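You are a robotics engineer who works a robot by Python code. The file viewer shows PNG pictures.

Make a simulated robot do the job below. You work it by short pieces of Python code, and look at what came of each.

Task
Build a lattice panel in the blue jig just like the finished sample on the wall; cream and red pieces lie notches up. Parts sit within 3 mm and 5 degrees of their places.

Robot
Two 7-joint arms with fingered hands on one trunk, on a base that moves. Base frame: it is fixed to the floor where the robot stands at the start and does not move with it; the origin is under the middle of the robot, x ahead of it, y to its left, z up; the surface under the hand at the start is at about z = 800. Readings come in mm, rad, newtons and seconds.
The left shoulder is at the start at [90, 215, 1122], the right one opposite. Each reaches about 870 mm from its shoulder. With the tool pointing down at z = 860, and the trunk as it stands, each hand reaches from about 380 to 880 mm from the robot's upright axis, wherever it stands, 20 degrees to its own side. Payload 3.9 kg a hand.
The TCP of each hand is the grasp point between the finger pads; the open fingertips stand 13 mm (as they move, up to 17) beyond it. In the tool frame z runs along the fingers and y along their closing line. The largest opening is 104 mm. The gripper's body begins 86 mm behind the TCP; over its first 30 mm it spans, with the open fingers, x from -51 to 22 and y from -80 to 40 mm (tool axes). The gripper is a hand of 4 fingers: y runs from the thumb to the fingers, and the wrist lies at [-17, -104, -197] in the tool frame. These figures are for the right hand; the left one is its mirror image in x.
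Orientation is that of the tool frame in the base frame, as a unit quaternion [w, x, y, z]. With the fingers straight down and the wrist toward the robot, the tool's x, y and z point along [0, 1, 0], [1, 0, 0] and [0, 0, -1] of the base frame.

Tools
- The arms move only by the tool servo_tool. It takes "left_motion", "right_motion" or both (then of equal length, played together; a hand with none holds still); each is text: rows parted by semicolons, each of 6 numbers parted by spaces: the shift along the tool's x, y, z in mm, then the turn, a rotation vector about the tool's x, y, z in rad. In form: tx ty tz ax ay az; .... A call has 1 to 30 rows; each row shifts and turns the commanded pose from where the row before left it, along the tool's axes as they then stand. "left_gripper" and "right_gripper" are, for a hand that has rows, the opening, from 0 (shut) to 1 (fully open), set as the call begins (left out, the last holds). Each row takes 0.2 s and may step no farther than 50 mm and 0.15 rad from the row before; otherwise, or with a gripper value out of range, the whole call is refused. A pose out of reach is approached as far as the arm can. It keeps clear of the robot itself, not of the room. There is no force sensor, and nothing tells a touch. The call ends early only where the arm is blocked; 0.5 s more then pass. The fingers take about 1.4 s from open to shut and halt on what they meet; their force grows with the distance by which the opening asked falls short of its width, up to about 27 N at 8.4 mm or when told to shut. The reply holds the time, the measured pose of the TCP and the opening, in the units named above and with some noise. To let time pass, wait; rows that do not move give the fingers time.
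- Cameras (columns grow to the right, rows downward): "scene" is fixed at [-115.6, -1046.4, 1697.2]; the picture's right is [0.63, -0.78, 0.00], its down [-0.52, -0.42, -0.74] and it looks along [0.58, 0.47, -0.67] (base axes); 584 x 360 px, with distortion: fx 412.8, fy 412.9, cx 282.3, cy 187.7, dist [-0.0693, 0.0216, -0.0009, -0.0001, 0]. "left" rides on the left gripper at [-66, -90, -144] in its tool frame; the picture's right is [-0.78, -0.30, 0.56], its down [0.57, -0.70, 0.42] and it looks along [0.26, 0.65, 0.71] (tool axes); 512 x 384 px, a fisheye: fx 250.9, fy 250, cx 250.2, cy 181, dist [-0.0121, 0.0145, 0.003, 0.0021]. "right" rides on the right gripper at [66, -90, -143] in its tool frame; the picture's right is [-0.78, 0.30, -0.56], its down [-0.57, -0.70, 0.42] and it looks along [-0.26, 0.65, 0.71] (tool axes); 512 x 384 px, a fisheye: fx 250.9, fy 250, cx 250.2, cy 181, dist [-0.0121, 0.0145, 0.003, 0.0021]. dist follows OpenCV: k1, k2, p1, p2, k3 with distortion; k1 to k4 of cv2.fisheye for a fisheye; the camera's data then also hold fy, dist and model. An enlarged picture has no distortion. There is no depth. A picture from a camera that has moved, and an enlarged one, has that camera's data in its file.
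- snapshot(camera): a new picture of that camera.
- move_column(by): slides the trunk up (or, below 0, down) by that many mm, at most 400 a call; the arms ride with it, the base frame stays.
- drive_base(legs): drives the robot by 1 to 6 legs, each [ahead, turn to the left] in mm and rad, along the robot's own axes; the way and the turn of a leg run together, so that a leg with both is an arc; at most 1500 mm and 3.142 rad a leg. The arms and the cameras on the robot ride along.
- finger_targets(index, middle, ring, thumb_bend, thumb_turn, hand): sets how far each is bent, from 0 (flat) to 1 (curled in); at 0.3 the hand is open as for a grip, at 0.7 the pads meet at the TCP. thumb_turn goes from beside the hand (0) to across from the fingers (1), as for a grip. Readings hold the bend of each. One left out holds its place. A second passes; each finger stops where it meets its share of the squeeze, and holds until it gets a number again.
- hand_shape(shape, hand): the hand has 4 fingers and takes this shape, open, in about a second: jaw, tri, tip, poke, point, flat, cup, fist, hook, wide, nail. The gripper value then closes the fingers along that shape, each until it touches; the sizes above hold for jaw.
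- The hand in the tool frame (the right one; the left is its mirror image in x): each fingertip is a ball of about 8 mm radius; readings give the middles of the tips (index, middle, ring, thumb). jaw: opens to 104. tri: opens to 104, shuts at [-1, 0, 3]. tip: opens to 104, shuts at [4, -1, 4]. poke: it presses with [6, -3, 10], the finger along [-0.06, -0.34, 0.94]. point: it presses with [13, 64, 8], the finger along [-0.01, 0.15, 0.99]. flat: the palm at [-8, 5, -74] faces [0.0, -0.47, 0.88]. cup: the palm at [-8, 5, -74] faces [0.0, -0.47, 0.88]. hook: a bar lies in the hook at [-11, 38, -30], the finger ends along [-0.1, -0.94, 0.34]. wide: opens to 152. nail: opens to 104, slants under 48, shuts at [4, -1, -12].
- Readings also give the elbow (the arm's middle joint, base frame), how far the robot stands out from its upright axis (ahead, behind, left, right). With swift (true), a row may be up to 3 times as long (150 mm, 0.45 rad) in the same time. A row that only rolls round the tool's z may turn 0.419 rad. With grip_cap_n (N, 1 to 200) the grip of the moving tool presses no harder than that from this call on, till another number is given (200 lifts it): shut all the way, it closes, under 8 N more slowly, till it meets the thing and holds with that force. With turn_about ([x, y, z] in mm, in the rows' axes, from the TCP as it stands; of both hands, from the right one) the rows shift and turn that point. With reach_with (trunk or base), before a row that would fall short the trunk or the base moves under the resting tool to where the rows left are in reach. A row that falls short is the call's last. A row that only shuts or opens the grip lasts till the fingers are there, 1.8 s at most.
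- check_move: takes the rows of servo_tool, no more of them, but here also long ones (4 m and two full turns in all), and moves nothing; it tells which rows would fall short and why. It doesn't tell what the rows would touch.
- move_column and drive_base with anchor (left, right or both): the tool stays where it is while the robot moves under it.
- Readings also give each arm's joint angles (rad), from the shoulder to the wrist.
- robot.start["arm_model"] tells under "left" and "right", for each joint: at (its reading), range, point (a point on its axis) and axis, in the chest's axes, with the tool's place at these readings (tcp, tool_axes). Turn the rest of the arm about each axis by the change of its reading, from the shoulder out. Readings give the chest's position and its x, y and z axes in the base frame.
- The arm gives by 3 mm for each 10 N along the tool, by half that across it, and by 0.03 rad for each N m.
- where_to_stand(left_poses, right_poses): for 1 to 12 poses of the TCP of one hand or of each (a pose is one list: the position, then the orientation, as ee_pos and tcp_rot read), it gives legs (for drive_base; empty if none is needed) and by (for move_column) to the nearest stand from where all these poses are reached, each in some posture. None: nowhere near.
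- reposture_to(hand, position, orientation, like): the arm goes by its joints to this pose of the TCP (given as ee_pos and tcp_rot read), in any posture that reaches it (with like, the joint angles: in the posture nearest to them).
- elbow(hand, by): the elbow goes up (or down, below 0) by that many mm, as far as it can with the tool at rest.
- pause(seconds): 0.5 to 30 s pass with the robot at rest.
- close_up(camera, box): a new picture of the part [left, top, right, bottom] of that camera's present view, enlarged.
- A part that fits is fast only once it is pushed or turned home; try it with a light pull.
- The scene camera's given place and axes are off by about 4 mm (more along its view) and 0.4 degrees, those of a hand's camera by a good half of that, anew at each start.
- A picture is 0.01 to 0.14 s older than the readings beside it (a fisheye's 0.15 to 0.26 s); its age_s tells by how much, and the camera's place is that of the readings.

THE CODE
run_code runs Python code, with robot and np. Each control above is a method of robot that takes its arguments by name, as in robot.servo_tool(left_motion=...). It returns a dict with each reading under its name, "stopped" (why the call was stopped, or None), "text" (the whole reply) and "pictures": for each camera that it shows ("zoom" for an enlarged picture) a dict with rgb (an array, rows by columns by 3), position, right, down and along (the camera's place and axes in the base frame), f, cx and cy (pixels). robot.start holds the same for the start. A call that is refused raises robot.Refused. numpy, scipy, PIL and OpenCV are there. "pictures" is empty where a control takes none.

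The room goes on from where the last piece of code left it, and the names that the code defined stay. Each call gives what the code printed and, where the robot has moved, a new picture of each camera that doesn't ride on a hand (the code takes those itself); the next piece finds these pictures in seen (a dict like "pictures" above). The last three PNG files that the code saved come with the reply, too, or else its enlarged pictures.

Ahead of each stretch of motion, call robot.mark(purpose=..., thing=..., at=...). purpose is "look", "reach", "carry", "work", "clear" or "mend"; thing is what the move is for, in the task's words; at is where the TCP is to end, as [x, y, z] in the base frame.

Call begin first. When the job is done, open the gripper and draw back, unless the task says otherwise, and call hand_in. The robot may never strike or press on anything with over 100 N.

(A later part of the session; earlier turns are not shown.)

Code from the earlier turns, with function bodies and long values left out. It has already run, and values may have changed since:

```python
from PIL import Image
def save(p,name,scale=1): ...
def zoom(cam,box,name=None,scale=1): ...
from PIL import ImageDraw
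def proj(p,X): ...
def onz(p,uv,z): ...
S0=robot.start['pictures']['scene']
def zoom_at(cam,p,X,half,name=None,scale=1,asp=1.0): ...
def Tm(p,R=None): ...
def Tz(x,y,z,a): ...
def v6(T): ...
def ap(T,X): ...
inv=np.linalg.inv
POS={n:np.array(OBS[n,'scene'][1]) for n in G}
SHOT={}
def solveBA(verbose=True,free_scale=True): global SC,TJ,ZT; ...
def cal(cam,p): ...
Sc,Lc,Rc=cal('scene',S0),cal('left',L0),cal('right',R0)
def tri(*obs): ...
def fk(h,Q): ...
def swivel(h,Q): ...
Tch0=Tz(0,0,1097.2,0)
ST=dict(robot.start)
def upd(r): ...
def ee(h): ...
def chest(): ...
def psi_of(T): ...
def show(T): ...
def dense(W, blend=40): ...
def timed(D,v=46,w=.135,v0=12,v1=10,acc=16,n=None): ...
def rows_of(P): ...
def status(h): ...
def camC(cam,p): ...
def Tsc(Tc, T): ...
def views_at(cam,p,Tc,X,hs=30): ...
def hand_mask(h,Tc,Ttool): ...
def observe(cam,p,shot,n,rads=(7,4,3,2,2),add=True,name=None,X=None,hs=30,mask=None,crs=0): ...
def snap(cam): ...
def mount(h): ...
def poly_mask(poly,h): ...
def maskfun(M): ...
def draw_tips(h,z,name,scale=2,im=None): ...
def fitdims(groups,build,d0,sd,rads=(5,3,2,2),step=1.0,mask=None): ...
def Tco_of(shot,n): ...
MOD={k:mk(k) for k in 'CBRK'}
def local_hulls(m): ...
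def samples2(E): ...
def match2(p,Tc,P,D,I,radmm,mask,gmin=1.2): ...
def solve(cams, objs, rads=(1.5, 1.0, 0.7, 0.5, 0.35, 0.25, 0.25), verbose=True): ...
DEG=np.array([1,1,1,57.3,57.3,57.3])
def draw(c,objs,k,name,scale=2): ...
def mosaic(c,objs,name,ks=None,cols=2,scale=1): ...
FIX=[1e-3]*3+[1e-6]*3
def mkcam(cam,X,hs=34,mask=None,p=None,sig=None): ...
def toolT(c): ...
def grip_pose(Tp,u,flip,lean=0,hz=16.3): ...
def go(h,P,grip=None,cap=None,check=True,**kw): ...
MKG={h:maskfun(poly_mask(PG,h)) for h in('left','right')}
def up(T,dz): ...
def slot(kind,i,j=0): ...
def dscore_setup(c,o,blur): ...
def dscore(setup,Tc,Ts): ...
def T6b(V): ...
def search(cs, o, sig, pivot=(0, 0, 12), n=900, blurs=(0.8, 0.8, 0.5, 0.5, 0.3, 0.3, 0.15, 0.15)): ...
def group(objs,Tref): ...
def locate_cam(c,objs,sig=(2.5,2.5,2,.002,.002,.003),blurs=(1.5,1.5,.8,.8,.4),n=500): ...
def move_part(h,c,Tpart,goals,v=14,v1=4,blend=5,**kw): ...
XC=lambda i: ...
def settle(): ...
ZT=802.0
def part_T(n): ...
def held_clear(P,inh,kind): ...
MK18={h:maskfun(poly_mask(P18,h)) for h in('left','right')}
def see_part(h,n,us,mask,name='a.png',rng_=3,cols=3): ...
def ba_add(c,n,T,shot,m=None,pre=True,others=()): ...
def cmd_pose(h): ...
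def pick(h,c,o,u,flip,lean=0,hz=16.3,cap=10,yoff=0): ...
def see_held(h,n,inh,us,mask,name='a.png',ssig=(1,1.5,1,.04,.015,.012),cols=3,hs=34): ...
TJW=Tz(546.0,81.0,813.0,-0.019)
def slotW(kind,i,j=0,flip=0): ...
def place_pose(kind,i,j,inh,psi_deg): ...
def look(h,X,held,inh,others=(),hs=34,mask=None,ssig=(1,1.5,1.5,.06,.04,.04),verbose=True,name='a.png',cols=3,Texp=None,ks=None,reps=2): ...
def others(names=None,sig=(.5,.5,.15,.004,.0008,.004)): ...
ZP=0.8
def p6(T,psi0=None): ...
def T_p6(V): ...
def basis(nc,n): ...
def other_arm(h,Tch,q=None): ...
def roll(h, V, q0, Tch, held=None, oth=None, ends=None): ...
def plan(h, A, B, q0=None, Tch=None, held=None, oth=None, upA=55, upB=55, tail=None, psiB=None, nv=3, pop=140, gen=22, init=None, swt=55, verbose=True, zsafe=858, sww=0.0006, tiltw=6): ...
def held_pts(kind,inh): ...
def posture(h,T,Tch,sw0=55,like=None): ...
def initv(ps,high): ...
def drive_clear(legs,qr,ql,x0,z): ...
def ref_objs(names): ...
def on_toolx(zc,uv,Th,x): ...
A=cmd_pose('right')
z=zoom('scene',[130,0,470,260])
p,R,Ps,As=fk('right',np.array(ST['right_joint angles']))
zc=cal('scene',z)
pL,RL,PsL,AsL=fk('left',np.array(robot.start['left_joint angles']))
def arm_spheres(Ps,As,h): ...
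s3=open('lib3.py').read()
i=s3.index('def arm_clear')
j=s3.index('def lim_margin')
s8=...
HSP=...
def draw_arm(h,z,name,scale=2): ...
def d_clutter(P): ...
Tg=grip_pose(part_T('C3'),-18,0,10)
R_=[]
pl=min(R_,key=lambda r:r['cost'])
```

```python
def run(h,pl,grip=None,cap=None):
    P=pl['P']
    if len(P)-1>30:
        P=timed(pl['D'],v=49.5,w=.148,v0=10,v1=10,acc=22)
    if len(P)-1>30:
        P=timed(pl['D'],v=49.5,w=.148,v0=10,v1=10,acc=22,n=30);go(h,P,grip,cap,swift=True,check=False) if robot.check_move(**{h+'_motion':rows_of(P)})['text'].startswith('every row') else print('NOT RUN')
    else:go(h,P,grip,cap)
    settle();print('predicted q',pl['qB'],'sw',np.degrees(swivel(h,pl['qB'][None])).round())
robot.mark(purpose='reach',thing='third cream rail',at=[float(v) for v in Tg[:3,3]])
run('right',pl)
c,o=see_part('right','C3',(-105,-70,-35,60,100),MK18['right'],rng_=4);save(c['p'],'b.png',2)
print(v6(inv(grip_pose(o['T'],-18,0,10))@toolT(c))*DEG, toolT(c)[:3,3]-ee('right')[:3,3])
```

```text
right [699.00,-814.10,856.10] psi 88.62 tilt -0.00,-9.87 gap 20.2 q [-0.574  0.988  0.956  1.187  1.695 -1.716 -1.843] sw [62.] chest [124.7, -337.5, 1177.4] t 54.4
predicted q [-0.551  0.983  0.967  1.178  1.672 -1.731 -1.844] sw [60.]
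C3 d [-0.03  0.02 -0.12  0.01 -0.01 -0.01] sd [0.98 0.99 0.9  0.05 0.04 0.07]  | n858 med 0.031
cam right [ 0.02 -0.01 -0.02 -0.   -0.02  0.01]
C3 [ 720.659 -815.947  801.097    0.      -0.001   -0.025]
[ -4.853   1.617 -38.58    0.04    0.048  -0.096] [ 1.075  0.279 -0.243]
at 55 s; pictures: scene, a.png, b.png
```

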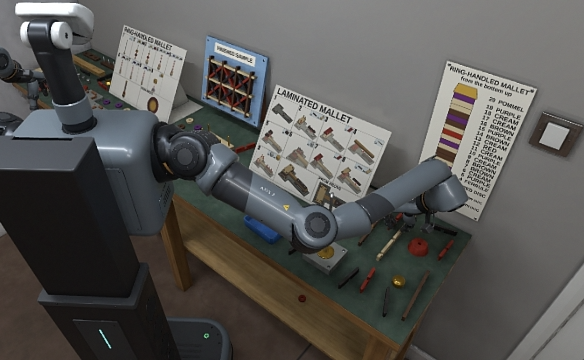

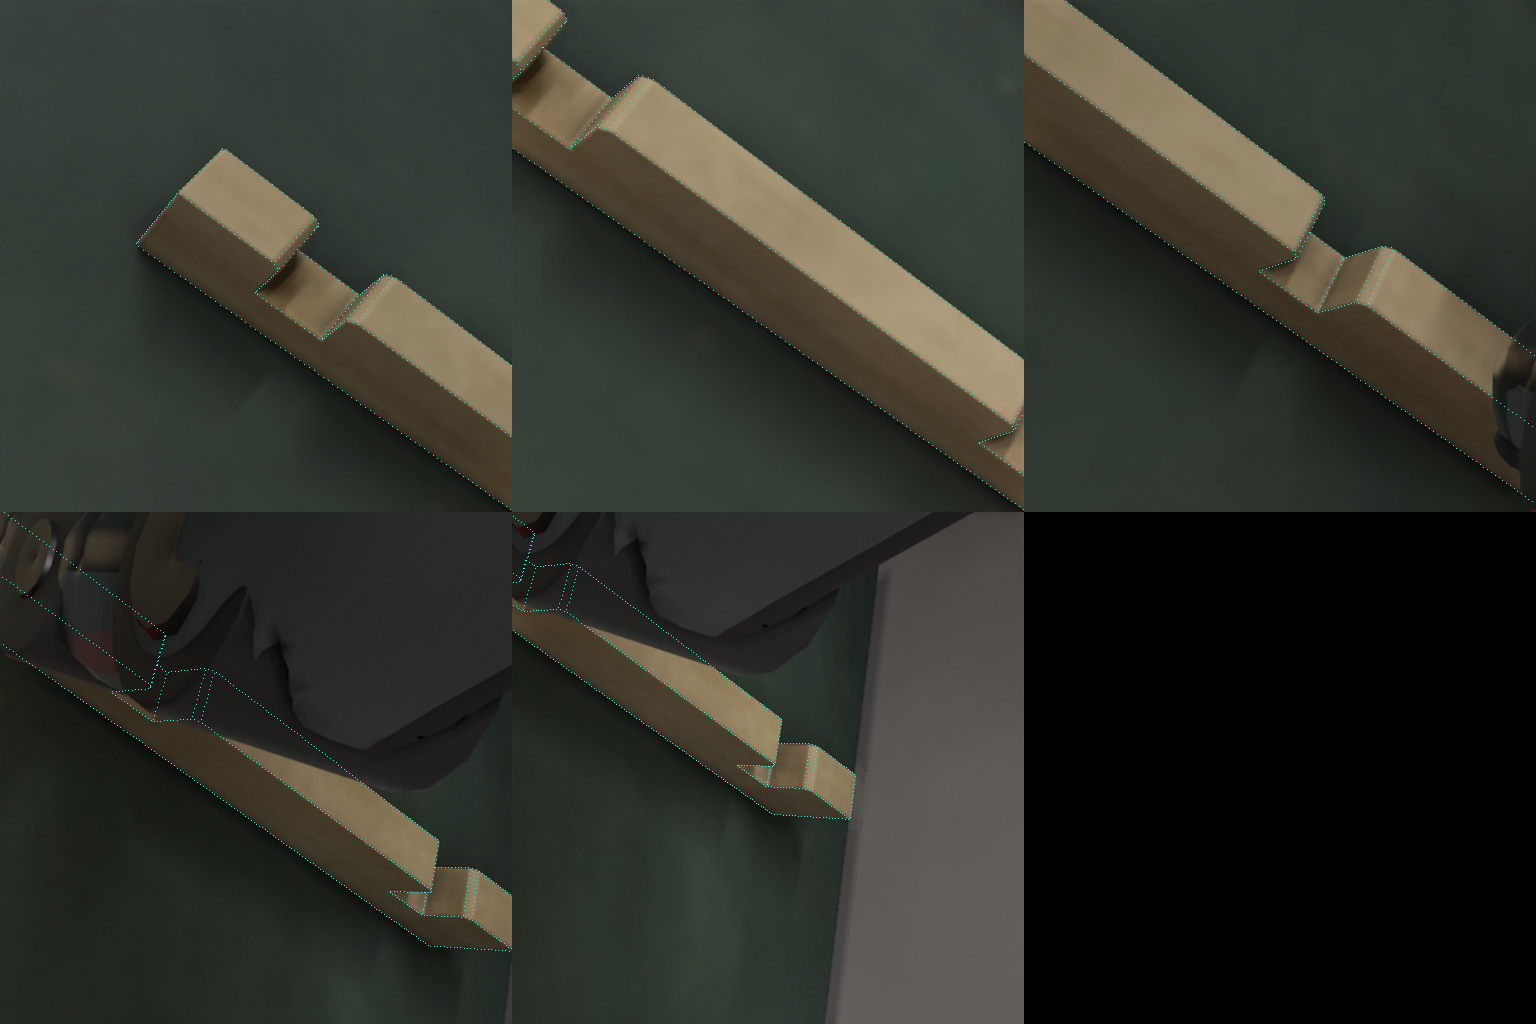

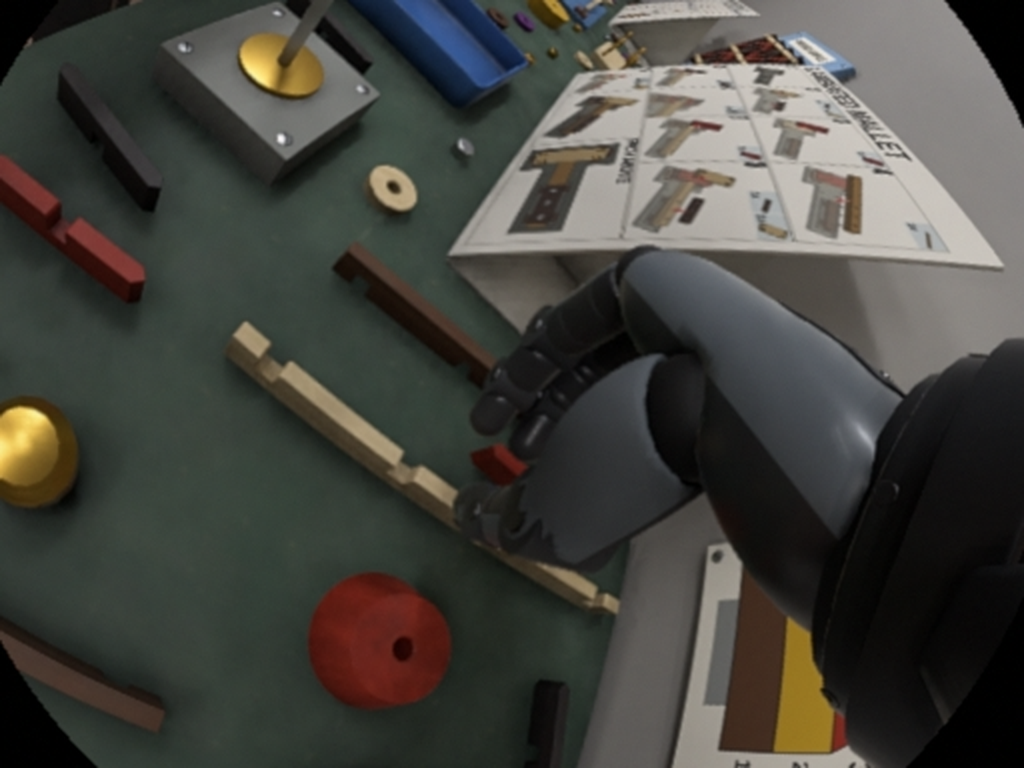

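```python
ba_add(c,'C3',o['T'],'right5',pre=False)
for n,us in(('B2',(-70,-35,0)),('K2',(-25,25)),('R6',(-25,10,35)),('B3',(70,35))):
    cb=mkcam('right',ap(part_T(n),[[u,0,9] for u in us]),mask=MK18['right'],p=c['p']);T=Tm([2.5,-2.5,0])@part_T(n);ba_add(cb,n,T,'right5')
solveBA();print({k:v*[1,1,1,1e3,1e3,1e3] for k,v in SHOT.items()});print(v6(mount('right')))
for n in('J','C3','B1','B2','B3','R4','R5','R6','K1','K2','K3','K4'):print(n,POS[n])
Rc5=cal('right',c['p']);Sc=cal('scene',S0);r5=lambda u,v:(Rc5,[(u+.5)/2-.5,(v+.5)/2-.5]);s=lambda u,v:(Sc,[(u+.5)/2.5-.5,(v+.5)/2.5-.5])
print('edge',onz(*r5(627,548),ZT),onz(*r5(581,760),ZT),'poster',tri(r5(708,545),s(1028,476)),'signTR',tri(r5(1003,266),s(980,330)),'sign BR',onz(*r5(450,260),ZT),'rod base',onz(*r5(283,66),ZT+24))
z=zoom('right',[250,310,324,384]);save(z,'a.png',2)
```

```text
right5 C3 [ 720.657 -815.948  801.101    0.02    -0.048   -1.448] [0.013 0.022 0.033 0.069 0.017 0.009]
right5 B2 [ 698.406 -742.663  801.211   -0.423    0.165    2.637] [0.034 0.064 0.08  0.135 0.087 0.078]
right5 K2 [ 498.569 -785.143  801.911    0.021   -0.577   -8.076] [0.19  0.13  0.251 0.113 0.134 0.076]
right5 R6 [ 521.2   -827.08   800.315   -0.296    0.132    5.44 ] [0.06  0.052 0.103 0.092 0.084 0.044]
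right5 B3 [ 560.291 -947.805  799.948    0.464   -0.086    3.96 ] [0.06  0.094 0.376 0.092 0.274 0.07 ]
cost 625.9636579719123 216 ZT,SC,TJ [801.843   0.999  11.147] [1.429 0.001 0.045]
scene [ 1.81  -3.722 -7.531  2.791  2.597 -2.677] [1.307 1.132 1.642 0.192 0.768 0.686]
left [ 0.531  2.468  1.057  2.066 -2.684  1.765] [1.022 0.974 1.158 0.928 0.845 1.   ]
right [ 0.714 -2.002  1.178 -3.721 -2.111  3.743] [0.946 0.832 1.051 0.775 0.682 0.865]
{'left0': array([-0.486, -0.056,  1.436,  1.136,  0.641,  0.07 ]), 'left4': array([ 0.573,  0.449, -1.267, -0.907, -0.94 ,  0.126]), 'right0': array([ 0.003, -0.22 ,  0.454,  0.04 , -0.2  , -0.59 ]), 'right3': array([ 0.198, -0.116, -0.123,  0.884,  0.231,  0.778]), 'right4': array([-0.366,  0.681,  0.182, -0.858,  0.33 , -0.78 ]), 'right5': array([ 0.279, -0.664, -0.324, -0.479, -0.596,  1.008])}
[  67.617  -87.593 -143.998   -0.627    0.817    2.446]
J [546.528  81.378  -0.02 ]
C3 [ 720.152 -815.666   -0.026]
B1 [ 513.847 -217.706    1.547]
B2 [ 697.979 -742.329    0.041]
B3 [ 559.75  -947.283    0.068]
R4 [ 761.888 -783.663   -0.069]
R5 [ 747.715 -948.731   -0.076]
R6 [ 521.164 -826.925    0.093]
K1 [ 504.628 -615.502   -0.149]
K2 [ 497.579 -784.097   -0.137]
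K3 [ 494.333 -896.715    0.384]
K4 [ 818.85  -910.296    1.794]
edge [ 860.506 -769.403  801.843] [ 863.006 -909.956  801.843] poster [ 857.142 -776.785  862.756] signTR [ 809.301 -694.594 1066.355] sign BR [ 662.719 -688.722  801.843] rod base [ 522.884 -693.938  825.843]
at 55 s; pictures: a.png
```

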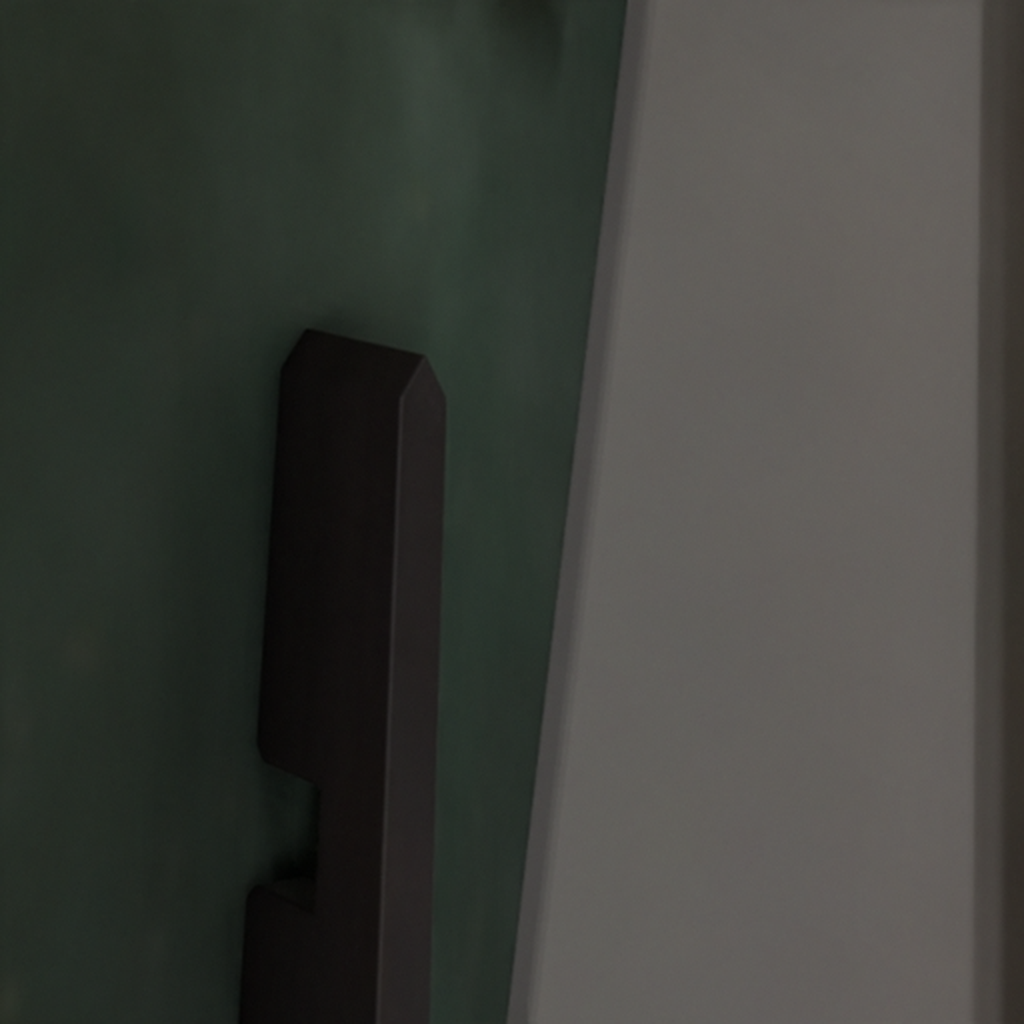

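```python
MOUNT={'right':Tm([67.3,-88.4,-143.9],mount('right')[:3,:3])}
_mount=mount
def mount(h): return MOUNT[h] if h in MOUNT else _mount(h)
def pick(h,c,o,u,flip,lean=0,hz=16.3,cap=14,g=0.04,off=(0,0,0),extra=None):
    Tt=toolT(c);Tg=grip_pose(o['T'],u,flip,lean,hz)@Tm(off)
    if extra is not None:Tg=Tg@extra
    d=Tt[2,3]-Tg[2,3]
    go(h,timed(dense([Tt,up(Tg,min(22,d*.6)),Tg],8),v=22,v0=8,v1=6))
    upd(robot.servo_tool(**{h+'_motion':'0 0 0 0 0 0',h+'_gripper':g},grip_cap_n=cap));status(h);print(ST[h+'_fingertips'])
    return inv(Tg)@o['T']
inh0=pick('right',c,o,-18,0,10)
c,o,INH=see_held('right','C3',inh0,(-105,-70,-40,70,105),MKG['right']);save(c['p'],'b.png',2)
```

```text
right [703.10,-816.30,817.70] psi 88.62 tilt -0.00,-9.87 gap 20.2 q [-0.503  0.983  0.883  1.082  1.656 -1.677 -1.925] sw [61.] chest [124.8, -337.5, 1177.4] t 56.1
right [702.80,-816.40,817.70] psi 88.62 tilt -0.00,-9.87 gap 7.0 q [-0.504  0.983  0.883  1.082  1.655 -1.677 -1.925] sw [61.] chest [124.8, -337.5, 1177.4] t 57.4
[[8.2, 10.3, 2.0], [-11.5, 7.8, 2.5], [-29.9, -7.7, -58.5], [-0.1, -11.0, 1.7]]
C3 d [ 0.05  0.03 -0.05 -0.01  0.02  0.01] sd [0.02 0.03 0.03 0.1  0.02 0.01]  | n605 med 0.081
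cam right [-0. -0. -0.  0. -0.  0.]
in hand change [-1.435 -0.211 -1.932  0.585  2.248 -3.441] grip point [1.746 0.762 4.716]
at 57 s; pictures: scene, a.png, b.png
```

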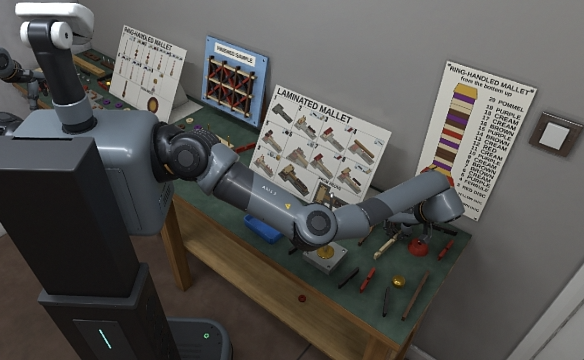

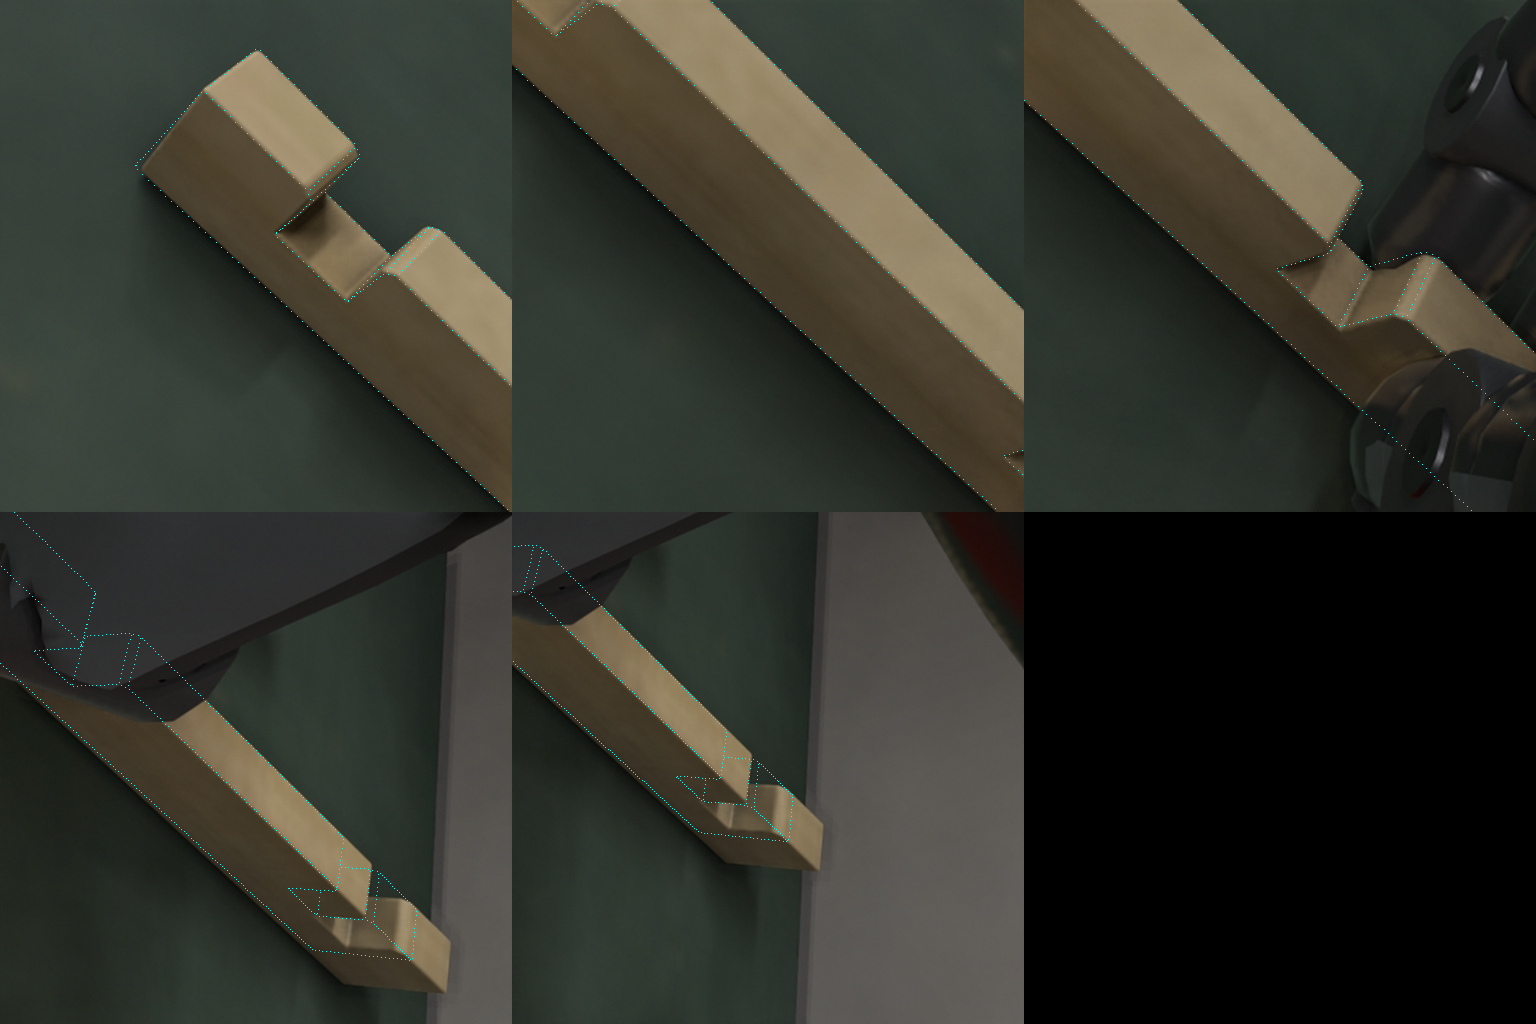

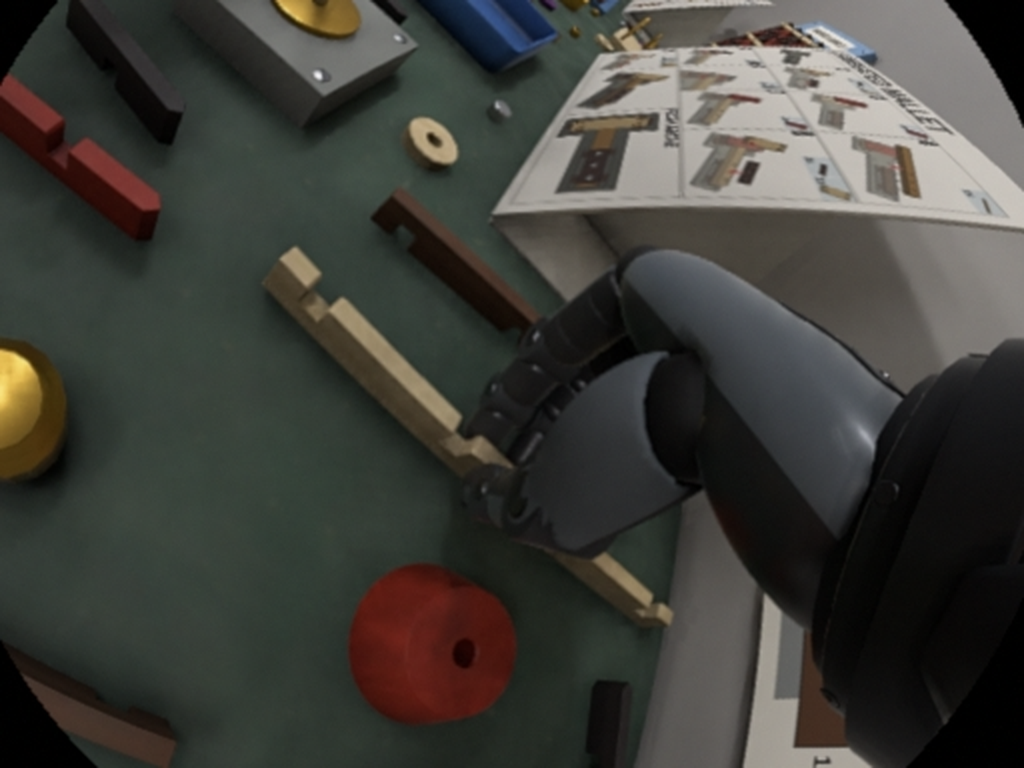

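```python
def best_search(c,o,sigs,pv):
    T0=o['T'].copy();R=[]
    for sg in sigs:
        o['T']=T0.copy();search([c],o,sg,pivot=pv,n=1200,blurs=(1.5,1.5,.8,.8,.5,.5,.3,.3,.15));R.append(o['T'].copy())
    sc=[dscore(dscore_setup(c,dict(o,T=T),.15),c['T'],T[None])[0] for T in R];o['T']=R[int(np.argmax(sc))];print('scores',np.round(sc))
def see_held(h,n,inh,us,mask,name='a.png',sigs=([1,1.5,.7,.02,.003,.06],[1,1.5,1,.04,.015,.04]),cols=3,hs=34):
    p=snap(h);T=camC(h,p)@inv(mount(h))@inh;c=mkcam(h,ap(T,[[u,0,9] for u in us]),mask=mask,p=p,sig=FIX,hs=hs);gu=ap(inv(inh),[0,0,3.8])[0]
    o=dict(name=n,m=MOD[n[0]],T=T,sig=[3,3,3,.1,.1,.1]);best_search(c,o,sigs,(gu,0,12));solve([c],[o],rads=(.6,.45,.35,.25,.25))
    if name:mosaic(c,[o],name,cols=cols)
    new=inv(toolT(c))@o['T'];print('in hand change',v6(inv(inh)@new)*DEG,'grip point',ap(new,[gu,0,12.5]));return c,o,new
c,o,INH=see_held('right','C3',inh0,(-105,-70,-40,70,105),MKG['right'])
A=cmd_pose('right');Tp,FL=place_pose('C',-1,0,INH,0);print(show(A),show(Tp))
R_=[plan('right',A,up(Tp,26),held=held_pts('C',INH),oth=other_arm('right',chest()),tail=Tp,upA=70,upB=50,psiB=psi_of(Tp),init=[[650,-720,960,1.6,0.1,0],[660,-450,980,1.5,0.3,0],[620,-170,960,.9,0,0]],gen=26,swt=55) for k in range(2)]
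pl=min(R_,key=lambda r:r['cost']);print(pl['q'],pl['X'].reshape(-1,6),pl['o']['arm'].round(),pl['o']['held'].round())
```

```text
scores [2137. 2136.]
C3 d [-0.   -0.02  0.03  0.06  0.07  0.04] sd [0.01 0.02 0.03 0.08 0.01 0.01]  | n718 med 0.032
cam right [-0. -0.  0.  0. -0.  0.]
in hand change [-1.167 -1.736 -0.037  0.188  0.204 -4.953] grip point [ 1.036 -0.225  3.587]
[702.58,-816.42,816.68] psi 88.42 tilt -0.06,-10.00 [478.62,99.92,830.01] psi 3.86 tilt 0.20,-10.20
cost 45.2 rows 31 arm 47 hand 56 clut 8 self 68 held 9 lim 0.10(j6) err 0.030 sw 64 zmax 983 tilt 11
cost 43.5 rows 31 arm 44 hand 41 clut 8 self 68 held 9 lim 0.11(j6) err 0.029 sw 64 zmax 975 tilt 23
[ 1.202 -0.098 -1.366  1.057  0.619 -1.794  1.896] [[ 650.351 -780.285  993.159    1.081   -0.029    0.119]
 [ 649.878 -424.387  958.869    1.727    0.25     0.539]
 [ 661.888  -19.88   982.859    1.221    0.223    0.116]] [ 53.  57.  61.  64.  68.  73.  78.  84.  90.  95.  97.  97.  95.  89.  79.  67.  56.  48.  44.  45.  51.  55.  51.  64.  91. 122. 132. 131. 134. 142. 155. 165. 163.
 161. 152. 144. 136. 128. 120. 110. 101.  93.  84.] [ 13.  13.  13.  14.  15.  18.  22.  27.  34.  42.  52.  59.  42.  31.  25.   9.   9.   9.   9.   9.   9.   9.   9.  24.  23.  31.  42.  41.  45.  57.  82. 107. 114.
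 124. 134. 141. 145. 146. 146. 145. 144. 144. 144.]
at 57 s; pictures: scene, a.png
```

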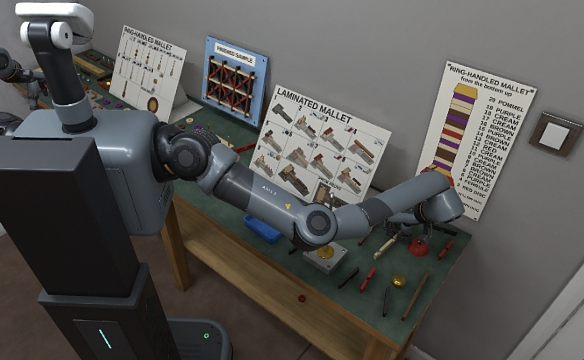

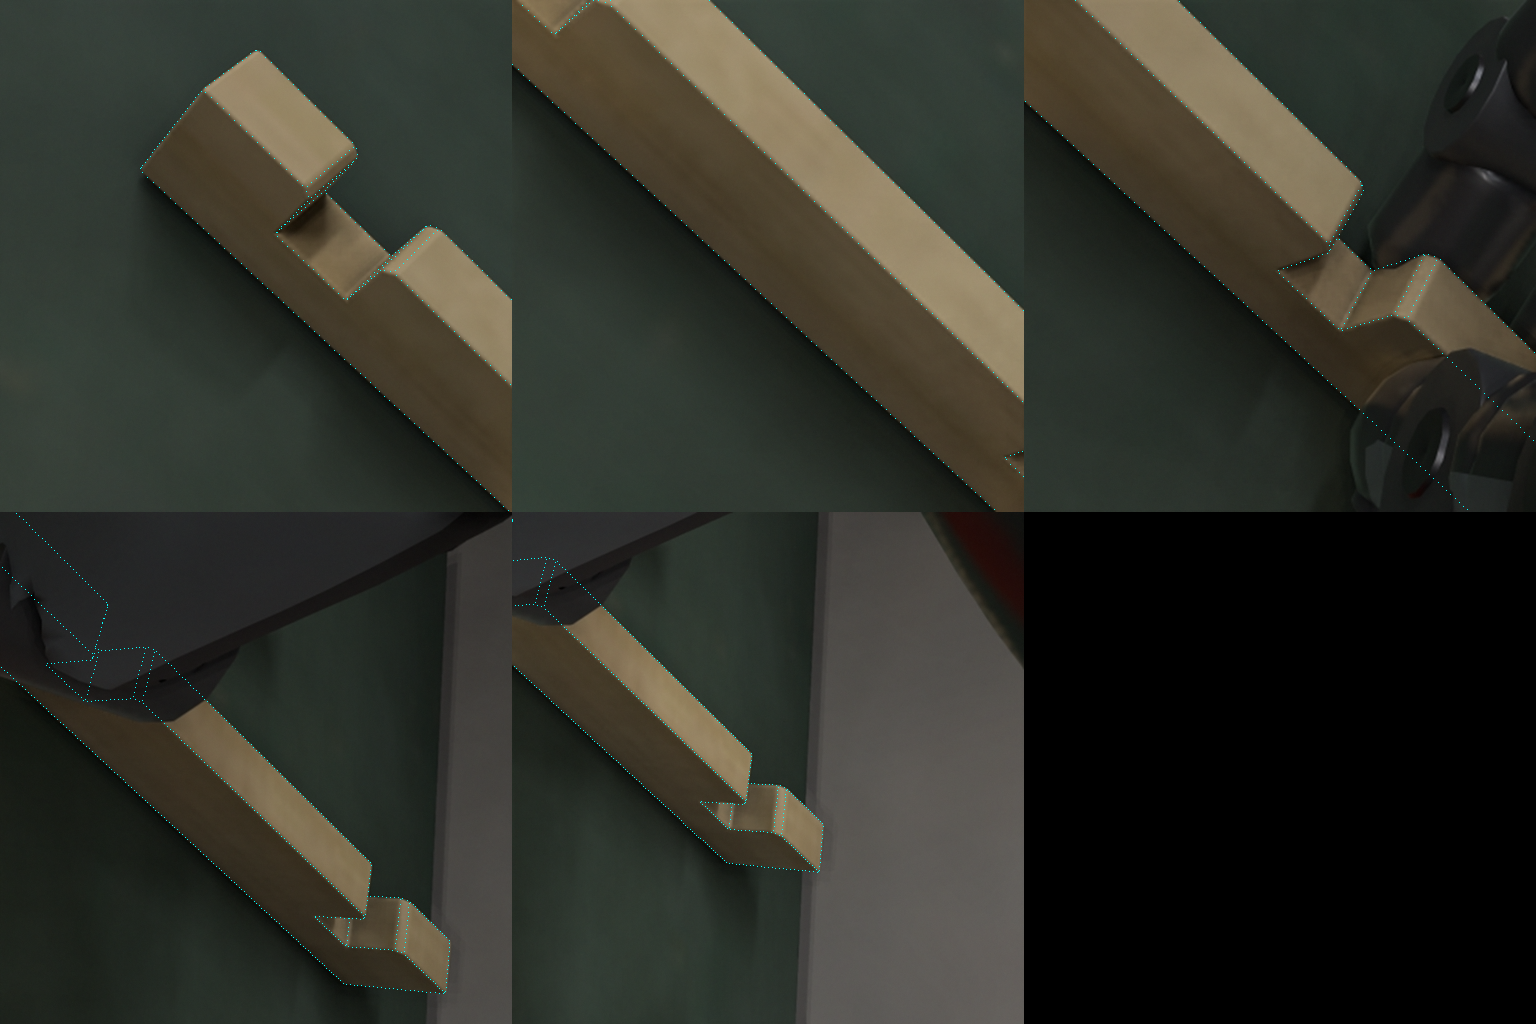

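```python
def held_pts(kind,inh):
    L=np.abs(MOD[kind][0][...,0]).max();return ap(inh,[[u,0,2] for u in np.linspace(-L,L,15 if kind=='C' else 11 if kind=='B' else 5)])
oth=other_arm('right',chest());R_=[]
for ini in([[660,-800,1100,1.5,0,0],[670,-470,1110,1.5,0,0],[640,-120,1020,.9,0,0]],[[660,-830,980,.5,0,0],[690,-500,1000,.4,0,0],[620,-150,960,.3,0,0]],[[640,-830,1080,.9,0,0],[700,-480,1100,.7,0,0],[620,-150,980,.4,0,0]],[[640,-810,960,2.3,0,0],[630,-520,950,2.3,0,0],[600,-170,940,1.2,0,0]]):
    R_.append(plan('right',A,up(Tp,26),held=held_pts('C',INH),oth=oth,tail=Tp,upA=60,upB=50,psiB=psi_of(Tp),init=ini,gen=26,swt=55))
pl=min(R_,key=lambda r:r['cost']);print(pl['q'],pl['X'].reshape(-1,6),pl['o']['arm'].round(),pl['o']['held'].round(),pl['o']['lim'].round(2))
```

```text
cost 462.3 rows 32 arm 53 hand 42 clut 8 self 77 held 13 lim -0.30(j1) err 1.116 sw 113 zmax 1185 tilt 14
cost 14.5 rows 29 arm 53 hand 41 clut 8 self 68 held 13 lim 0.19(j6) err 0.030 sw 83 zmax 972 tilt 44
cost 462.4 rows 32 arm 53 hand 41 clut 8 self 77 held 13 lim -0.30(j1) err 1.116 sw 113 zmax 1183 tilt 14
cost 31.1 rows 33 arm 52 hand 44 clut 8 self 68 held 13 lim 0.15(j6) err 0.030 sw 77 zmax 1069 tilt 13
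[ 1.361 -0.049 -1.545  1.107  0.886 -1.713  2.01 ] [[ 646.16  -732.621  953.72     1.007    0.224   -0.104]
 [ 593.262 -484.049  965.647    0.624    0.625    0.292]
 [ 578.915 -164.027  981.159    0.23     0.924    0.541]] [ 53.  56.  60.  64.  70.  75.  76.  77.  78.  75.  72.  67.  62.  59.  59.  62.  62.  64.  62.  60.  60.  59.  73.  99.  97.  66.  70. 100. 135. 132. 141. 158. 178.
 166. 155. 146. 137. 129. 120. 110. 101.  93.  84.] [ 13.  13.  13.  14.  16.  18.  22.  28.  35.  45.  55.  40.  35.  48.  46.  37.  29.  30.  45.  61.  72.  70.  69.  69.  76. 104.  99.  82.  70.  67.  75.  91. 108.
 123. 134. 141. 145. 146. 146. 145. 144. 144. 144.] [0.33 0.32 0.31 0.3  0.3  0.31 0.32 0.34 0.37 0.4  0.36 0.32 0.29 0.27 0.26 0.26 0.27 0.3  0.28 0.27 0.28 0.3  0.33 0.35 0.33 0.34 0.36 0.4  0.48 0.42 0.33 0.27 0.22
 0.2  0.19 0.19 0.2  0.21 0.23 0.25 0.26 0.28 0.29]
at 57 s; pictures: none, as the robot has not moved
```

```python
X0=pl['X'].reshape(-1,6).copy();X0[:,4:]*=.5
R_=[plan('right',A,up(Tp,26),held=held_pts('C',INH),oth=oth,tail=Tp,upA=60,upB=50,psiB=psi_of(Tp),init=X0,gen=30,swt=55,tiltw=25) for k in range(2)]
pl=min(R_,key=lambda r:r['cost']);print(pl['q'],pl['X'].reshape(-1,6),pl['o']['held'].round())
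def ok_plan(pl,arm=33,held=22,lim=.1):
    o=pl['o'];n=len(o['arm']);k=slice(9,n-11)
    return o['arm'].min()>arm and o['hand'][k].min()>25 and('held' not in o or o['held'][k].min()>held) and o['lim'].min()>lim and o['err'].max()<.06 and o['self'].min()>20
if ok_plan(pl):
    robot.mark(purpose='carry',thing='third cream rail',at=[float(v) for v in Tp[:3,3]])
    run('right',pl);print(ST['right_fingertips'])
    X=ap(TJW,[[-68,115,12],[0,115,8],[-68,80,25],[-68,45,25],[-68,-100,20],[0,-115,8],[0,50,8]])
    cr,ob=look('right',X,'C3',INH,others(),mask=MKG['right'],Texp=pl['P'][-1]);oh=ob[-1]
    GOAL=slotW('C',-1,0,FL);print('part vs slot',v6(inv(GOAL)@oh['T'])*DEG)
```

```text
cost 17.0 rows 29 arm 51 hand 42 clut 8 self 68 held 13 lim 0.19(j6) err 0.030 sw 83 zmax 1012 tilt 31
cost 17.1 rows 29 arm 53 hand 41 clut 8 self 68 held 13 lim 0.19(j6) err 0.030 sw 83 zmax 1003 tilt 34
[ 1.361 -0.049 -1.545  1.107  0.887 -1.713  2.01 ] [[ 619.511 -696.587  966.498    0.775    0.241   -0.013]
 [ 633.409 -422.344  965.621    0.453    0.512    0.314]
 [ 620.962 -135.606 1046.753    0.239    0.601    0.569]] [ 13.  13.  13.  15.  17.  21.  27.  35.  47.  51.  36.  38.  56.  49.  40.  32.  30.  39.  47.  55.  64.  74.  85.  96. 107. 117. 111.  99.  93.  87.  89.  98. 112.
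 125. 135. 142. 145. 146. 146. 145. 144. 144. 144.]
right [478.70,99.60,856.20] psi 3.80 tilt 0.26,-10.15 gap 2.4 q [ 1.417 -0.007 -1.532  1.178  0.942 -1.747  2.025] sw [86.] chest [124.6, -337.2, 1177.2] t 63.6
predicted q [ 1.392 -0.017 -1.505  1.164  0.902 -1.761  2.005] sw [83.]
[[8.2, 10.1, 3.6], [-10.9, 9.2, 3.6], [-30.0, -7.1, -54.4], [0.7, -9.9, 2.6]]
scores [563. 516.]
J d [-0.  0.  0.  0.  0.  0.] sd [0. 0. 0. 0. 0. 0.]  | n1025 med 0.062
C1 d [-0.23 -0.08  0.02 -0.12 -0.    0.01] sd [0.03 0.17 0.1  0.22 0.04 0.14]  | n31 med 0.030
C2 d [ 0.08  0.12 -0.13  0.18 -0.01 -0.01] sd [0.02 0.06 0.05 0.1  0.04 0.05]  | n353 med 0.045
C3 d [-0.03  0.   -0.36 -0.18 -0.16 -0.07] sd [0.02 0.05 0.07 0.15 0.04 0.02]  | n283 med 0.122
cam right [-0.35 -0.02  0.18 -0.01  0.08 -0.01]
in hand change [-0.258 -3.053  0.15   4.904 -6.39   1.107]
tool vs expected [-1.245 -0.418 -0.295  0.1    0.089 -0.071]
part vs slot [ 0.927 -3.384 26.645  4.789 -6.308  1.162]
at 64 s; pictures: scene, a.png
```

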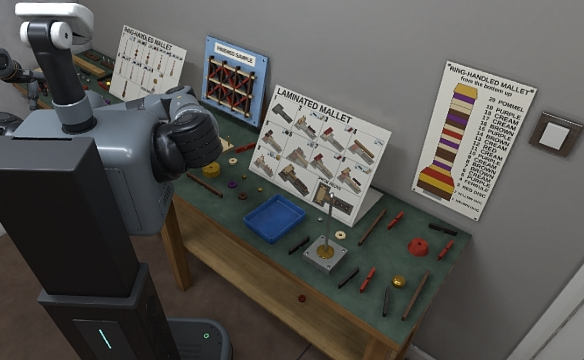

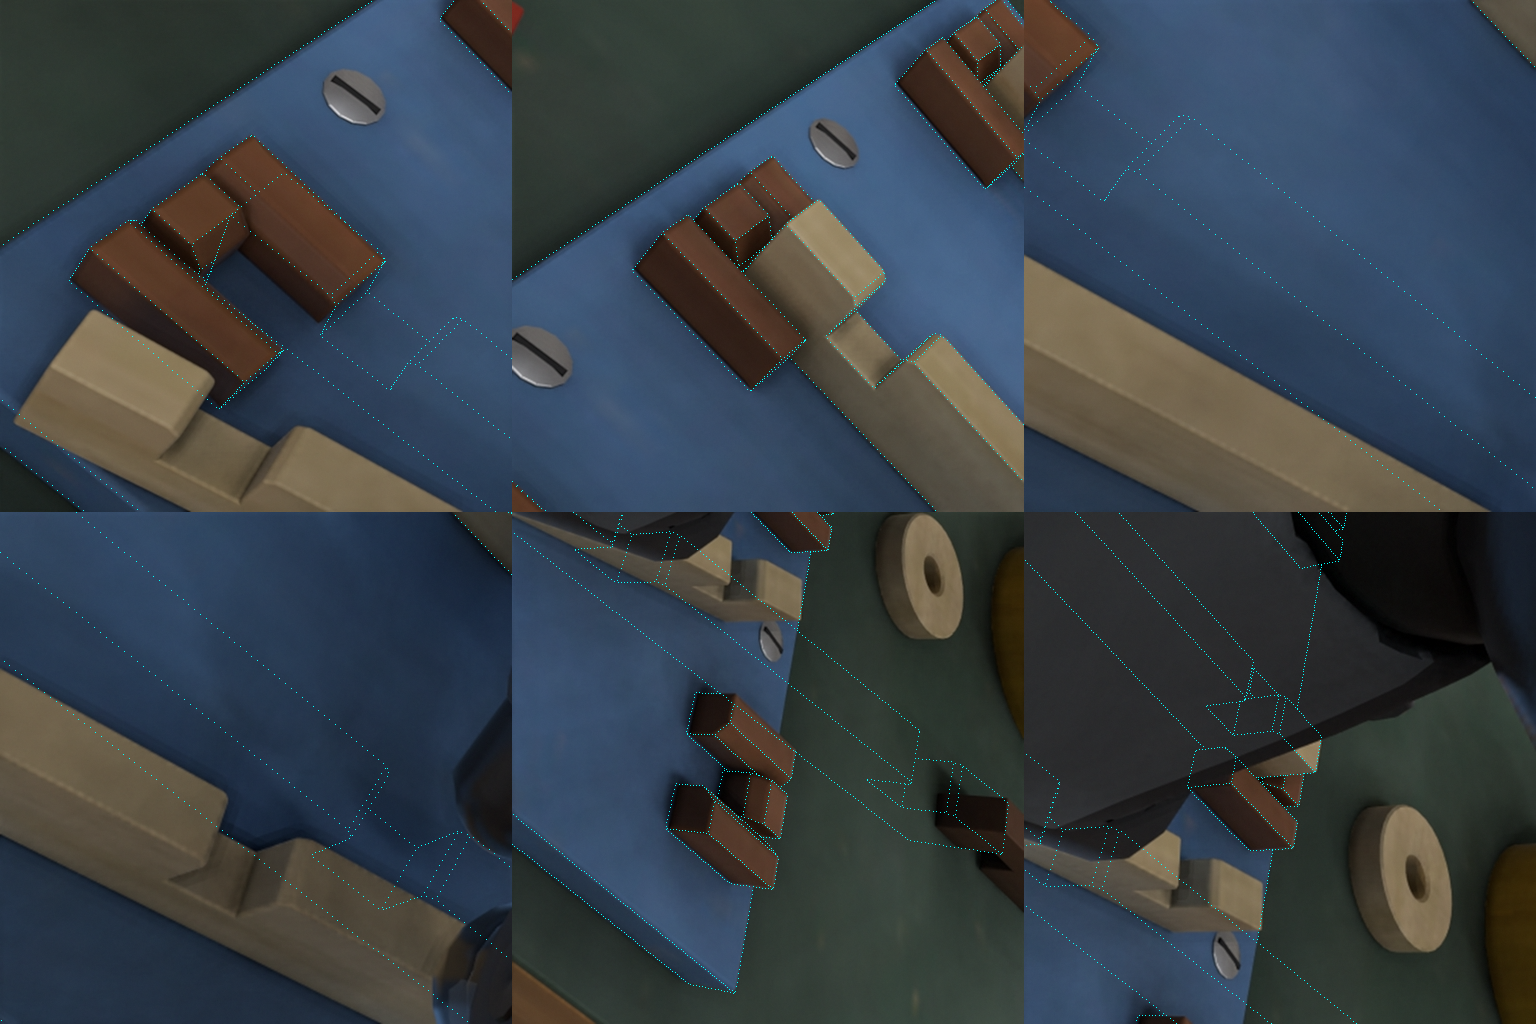

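```python
save(cr['p'],'a.png',2)
pl_=snap('left');z=zoom_at('left',pl_,[500,80,830],75,'b.png',2)
z=zoom_at('left',pl_,[480,100,850],28,'c.png',2)
```

```text
at 64 s; pictures: a.png, b.png, c.png
```

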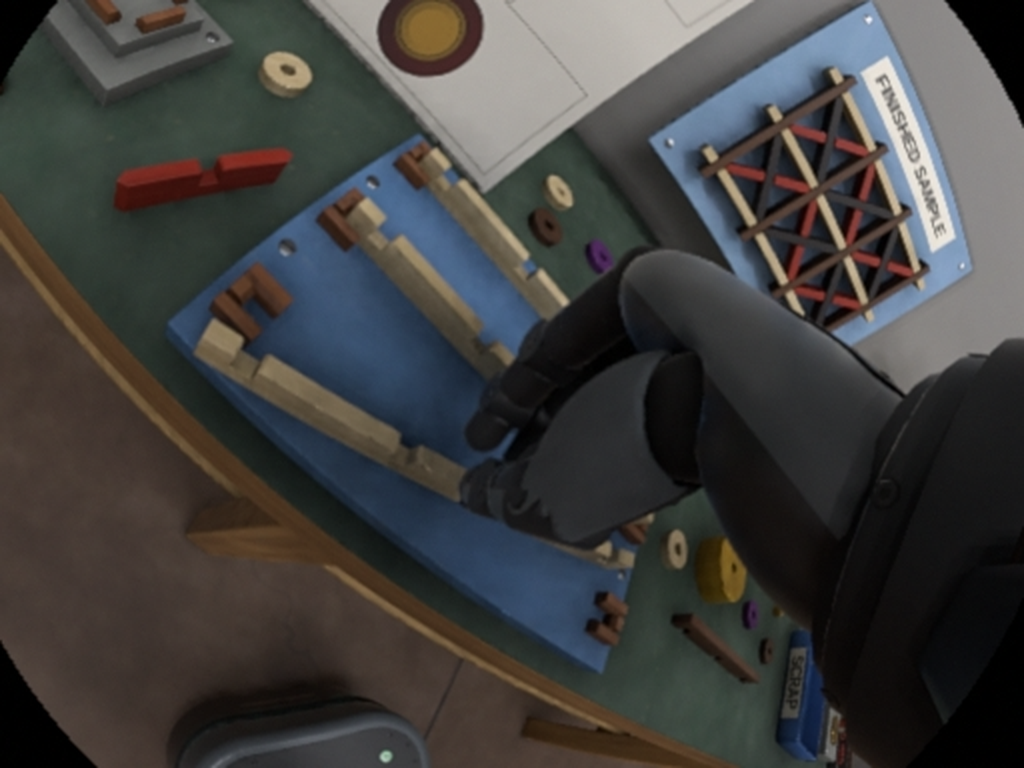

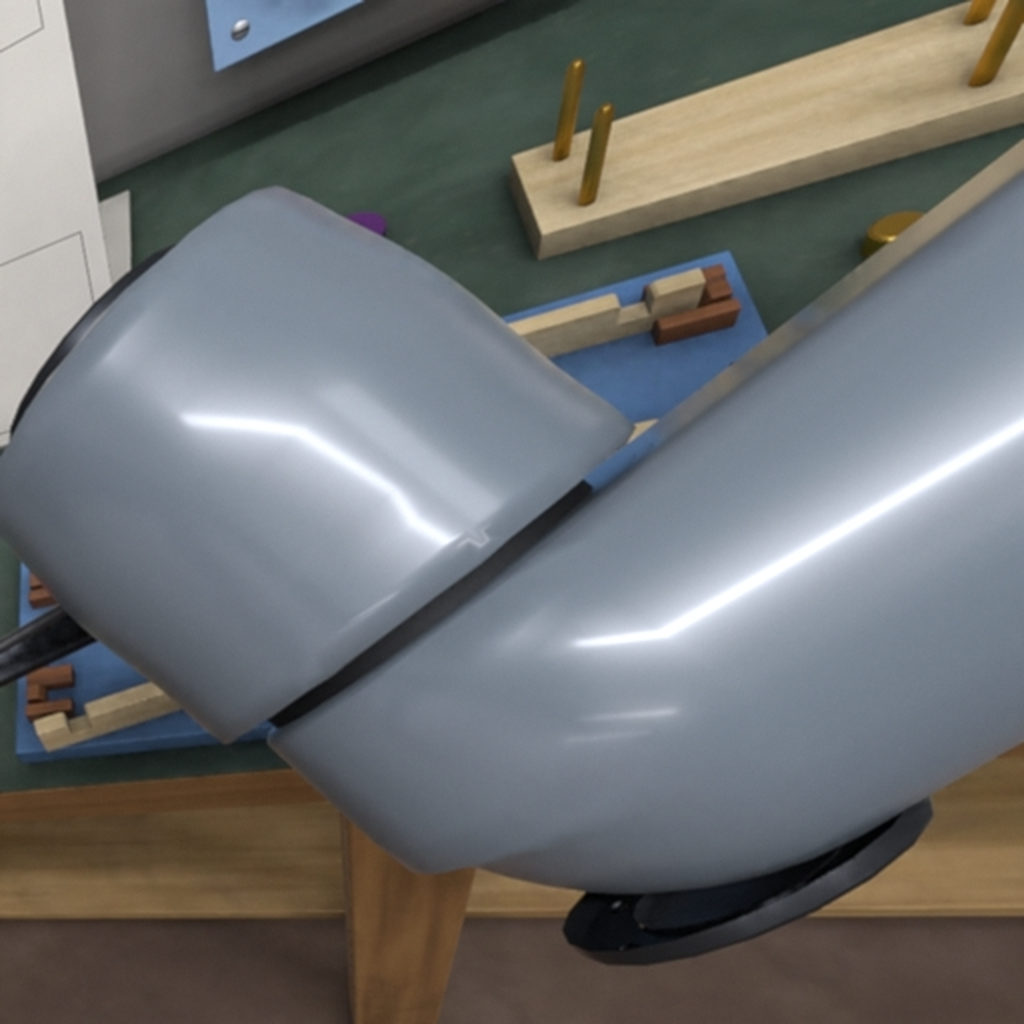

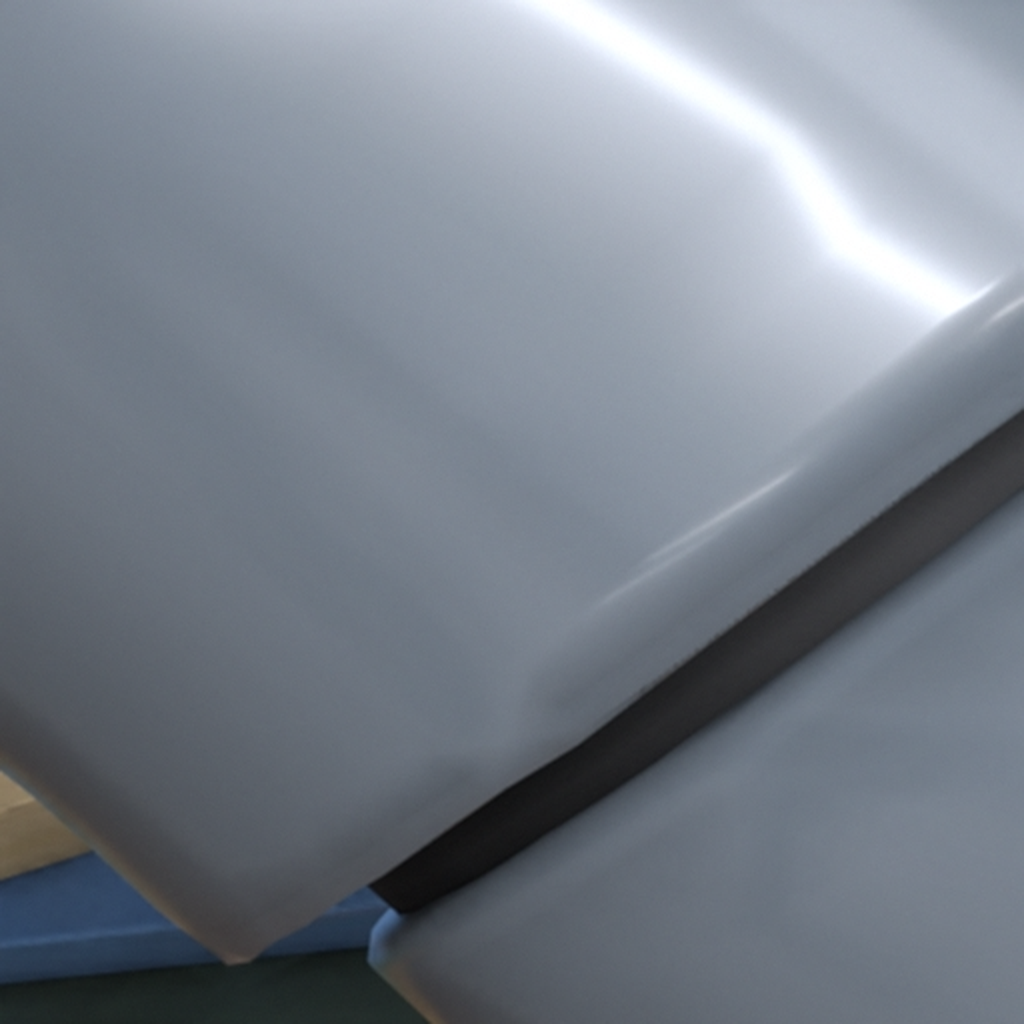

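```python
objs=ob[:-1]
Cc=dict(cr['p']);Cc['position']=cr['T'][:3,3];Cc['right'],Cc['down'],Cc['along']=cr['T'][:3,:3].T
for zt in(0,10,20):
    e1=ap(inv(TJW),onz(Cc,np.array([207,333.])/2,TJW[2,3]+ZP+17.4+zt));e2=ap(inv(TJW),onz(Cc,np.array([633,557.])/2,TJW[2,3]+ZP+17.4+zt));print(zt,e1,e2,np.linalg.norm(e1-e2))
e1=ap(inv(TJW),onz(Cc,np.array([207,333.])/2,TJW[2,3]+ZP+17.4));e2=ap(inv(TJW),onz(Cc,np.array([633,557.])/2,TJW[2,3]+ZP+17.4));m=(e1+e2)/2
T0=TJW@Tz(m[0],m[1],ZP,np.arctan2(*(e2-e1)[[1,0]]))
c2=mkcam('right',ap(T0,[[u,0,9] for u in(-105,-70,-35,-5,100)]),mask=MKG['right'],p=cr['p'],sig=FIX);c2['T']=cr['T'].copy()
o2=dict(name='C3',m=MOD['C'],T=T0,sig=[3,3,3,.1,.1,.1]);best_search(c2,o2,([4,3,1,.01,.005,.03],[4,4,5,.1,.04,.04]),(-40,0,9));solve([c2],objs+[o2])
print(v6(inv(TJW)@o2['T'])*DEG,'in tool',v6(inv(toolT(cr))@o2['T'])*DEG);mosaic(c2,objs+[o2],'a.png',cols=3)
```

```text
0 [-95.173 120.142  18.2  ] [ -33.44  -109.228   18.2  ] 237.5328461831908
10 [-99.556 118.844  28.2  ] [-41.789 -95.791  28.2  ] 222.27288218992487
20 [-103.939  117.546   38.2  ] [-50.138 -82.353  38.2  ] 207.01291819665894
scores [1576. 1576.]
J d [-0. -0.  0. -0.  0. -0.] sd [0. 0. 0. 0. 0. 0.]  | n588 med 0.068
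C1 d [ 0.  0.  0.  0.  0. -0.] sd [0.5  0.5  0.15 0.23 0.05 0.23] 
C2 d [0. 0. 0. 0. 0. 0.] sd [0.5  0.5  0.15 0.23 0.05 0.23] 
C3 d [-0.03 -0.03  0.04 -0.06  0.07  0.02] sd [0.01 0.02 0.03 0.07 0.02 0.01]  | n660 med 0.034
cam right [-0. -0.  0.  0. -0.  0.]
[-64.278   5.319   0.851   0.204  -0.019 -75.795] in tool [  -3.738    3.011   43.997  -13.571 -169.295    1.885]
at 64 s; pictures: a.png
```

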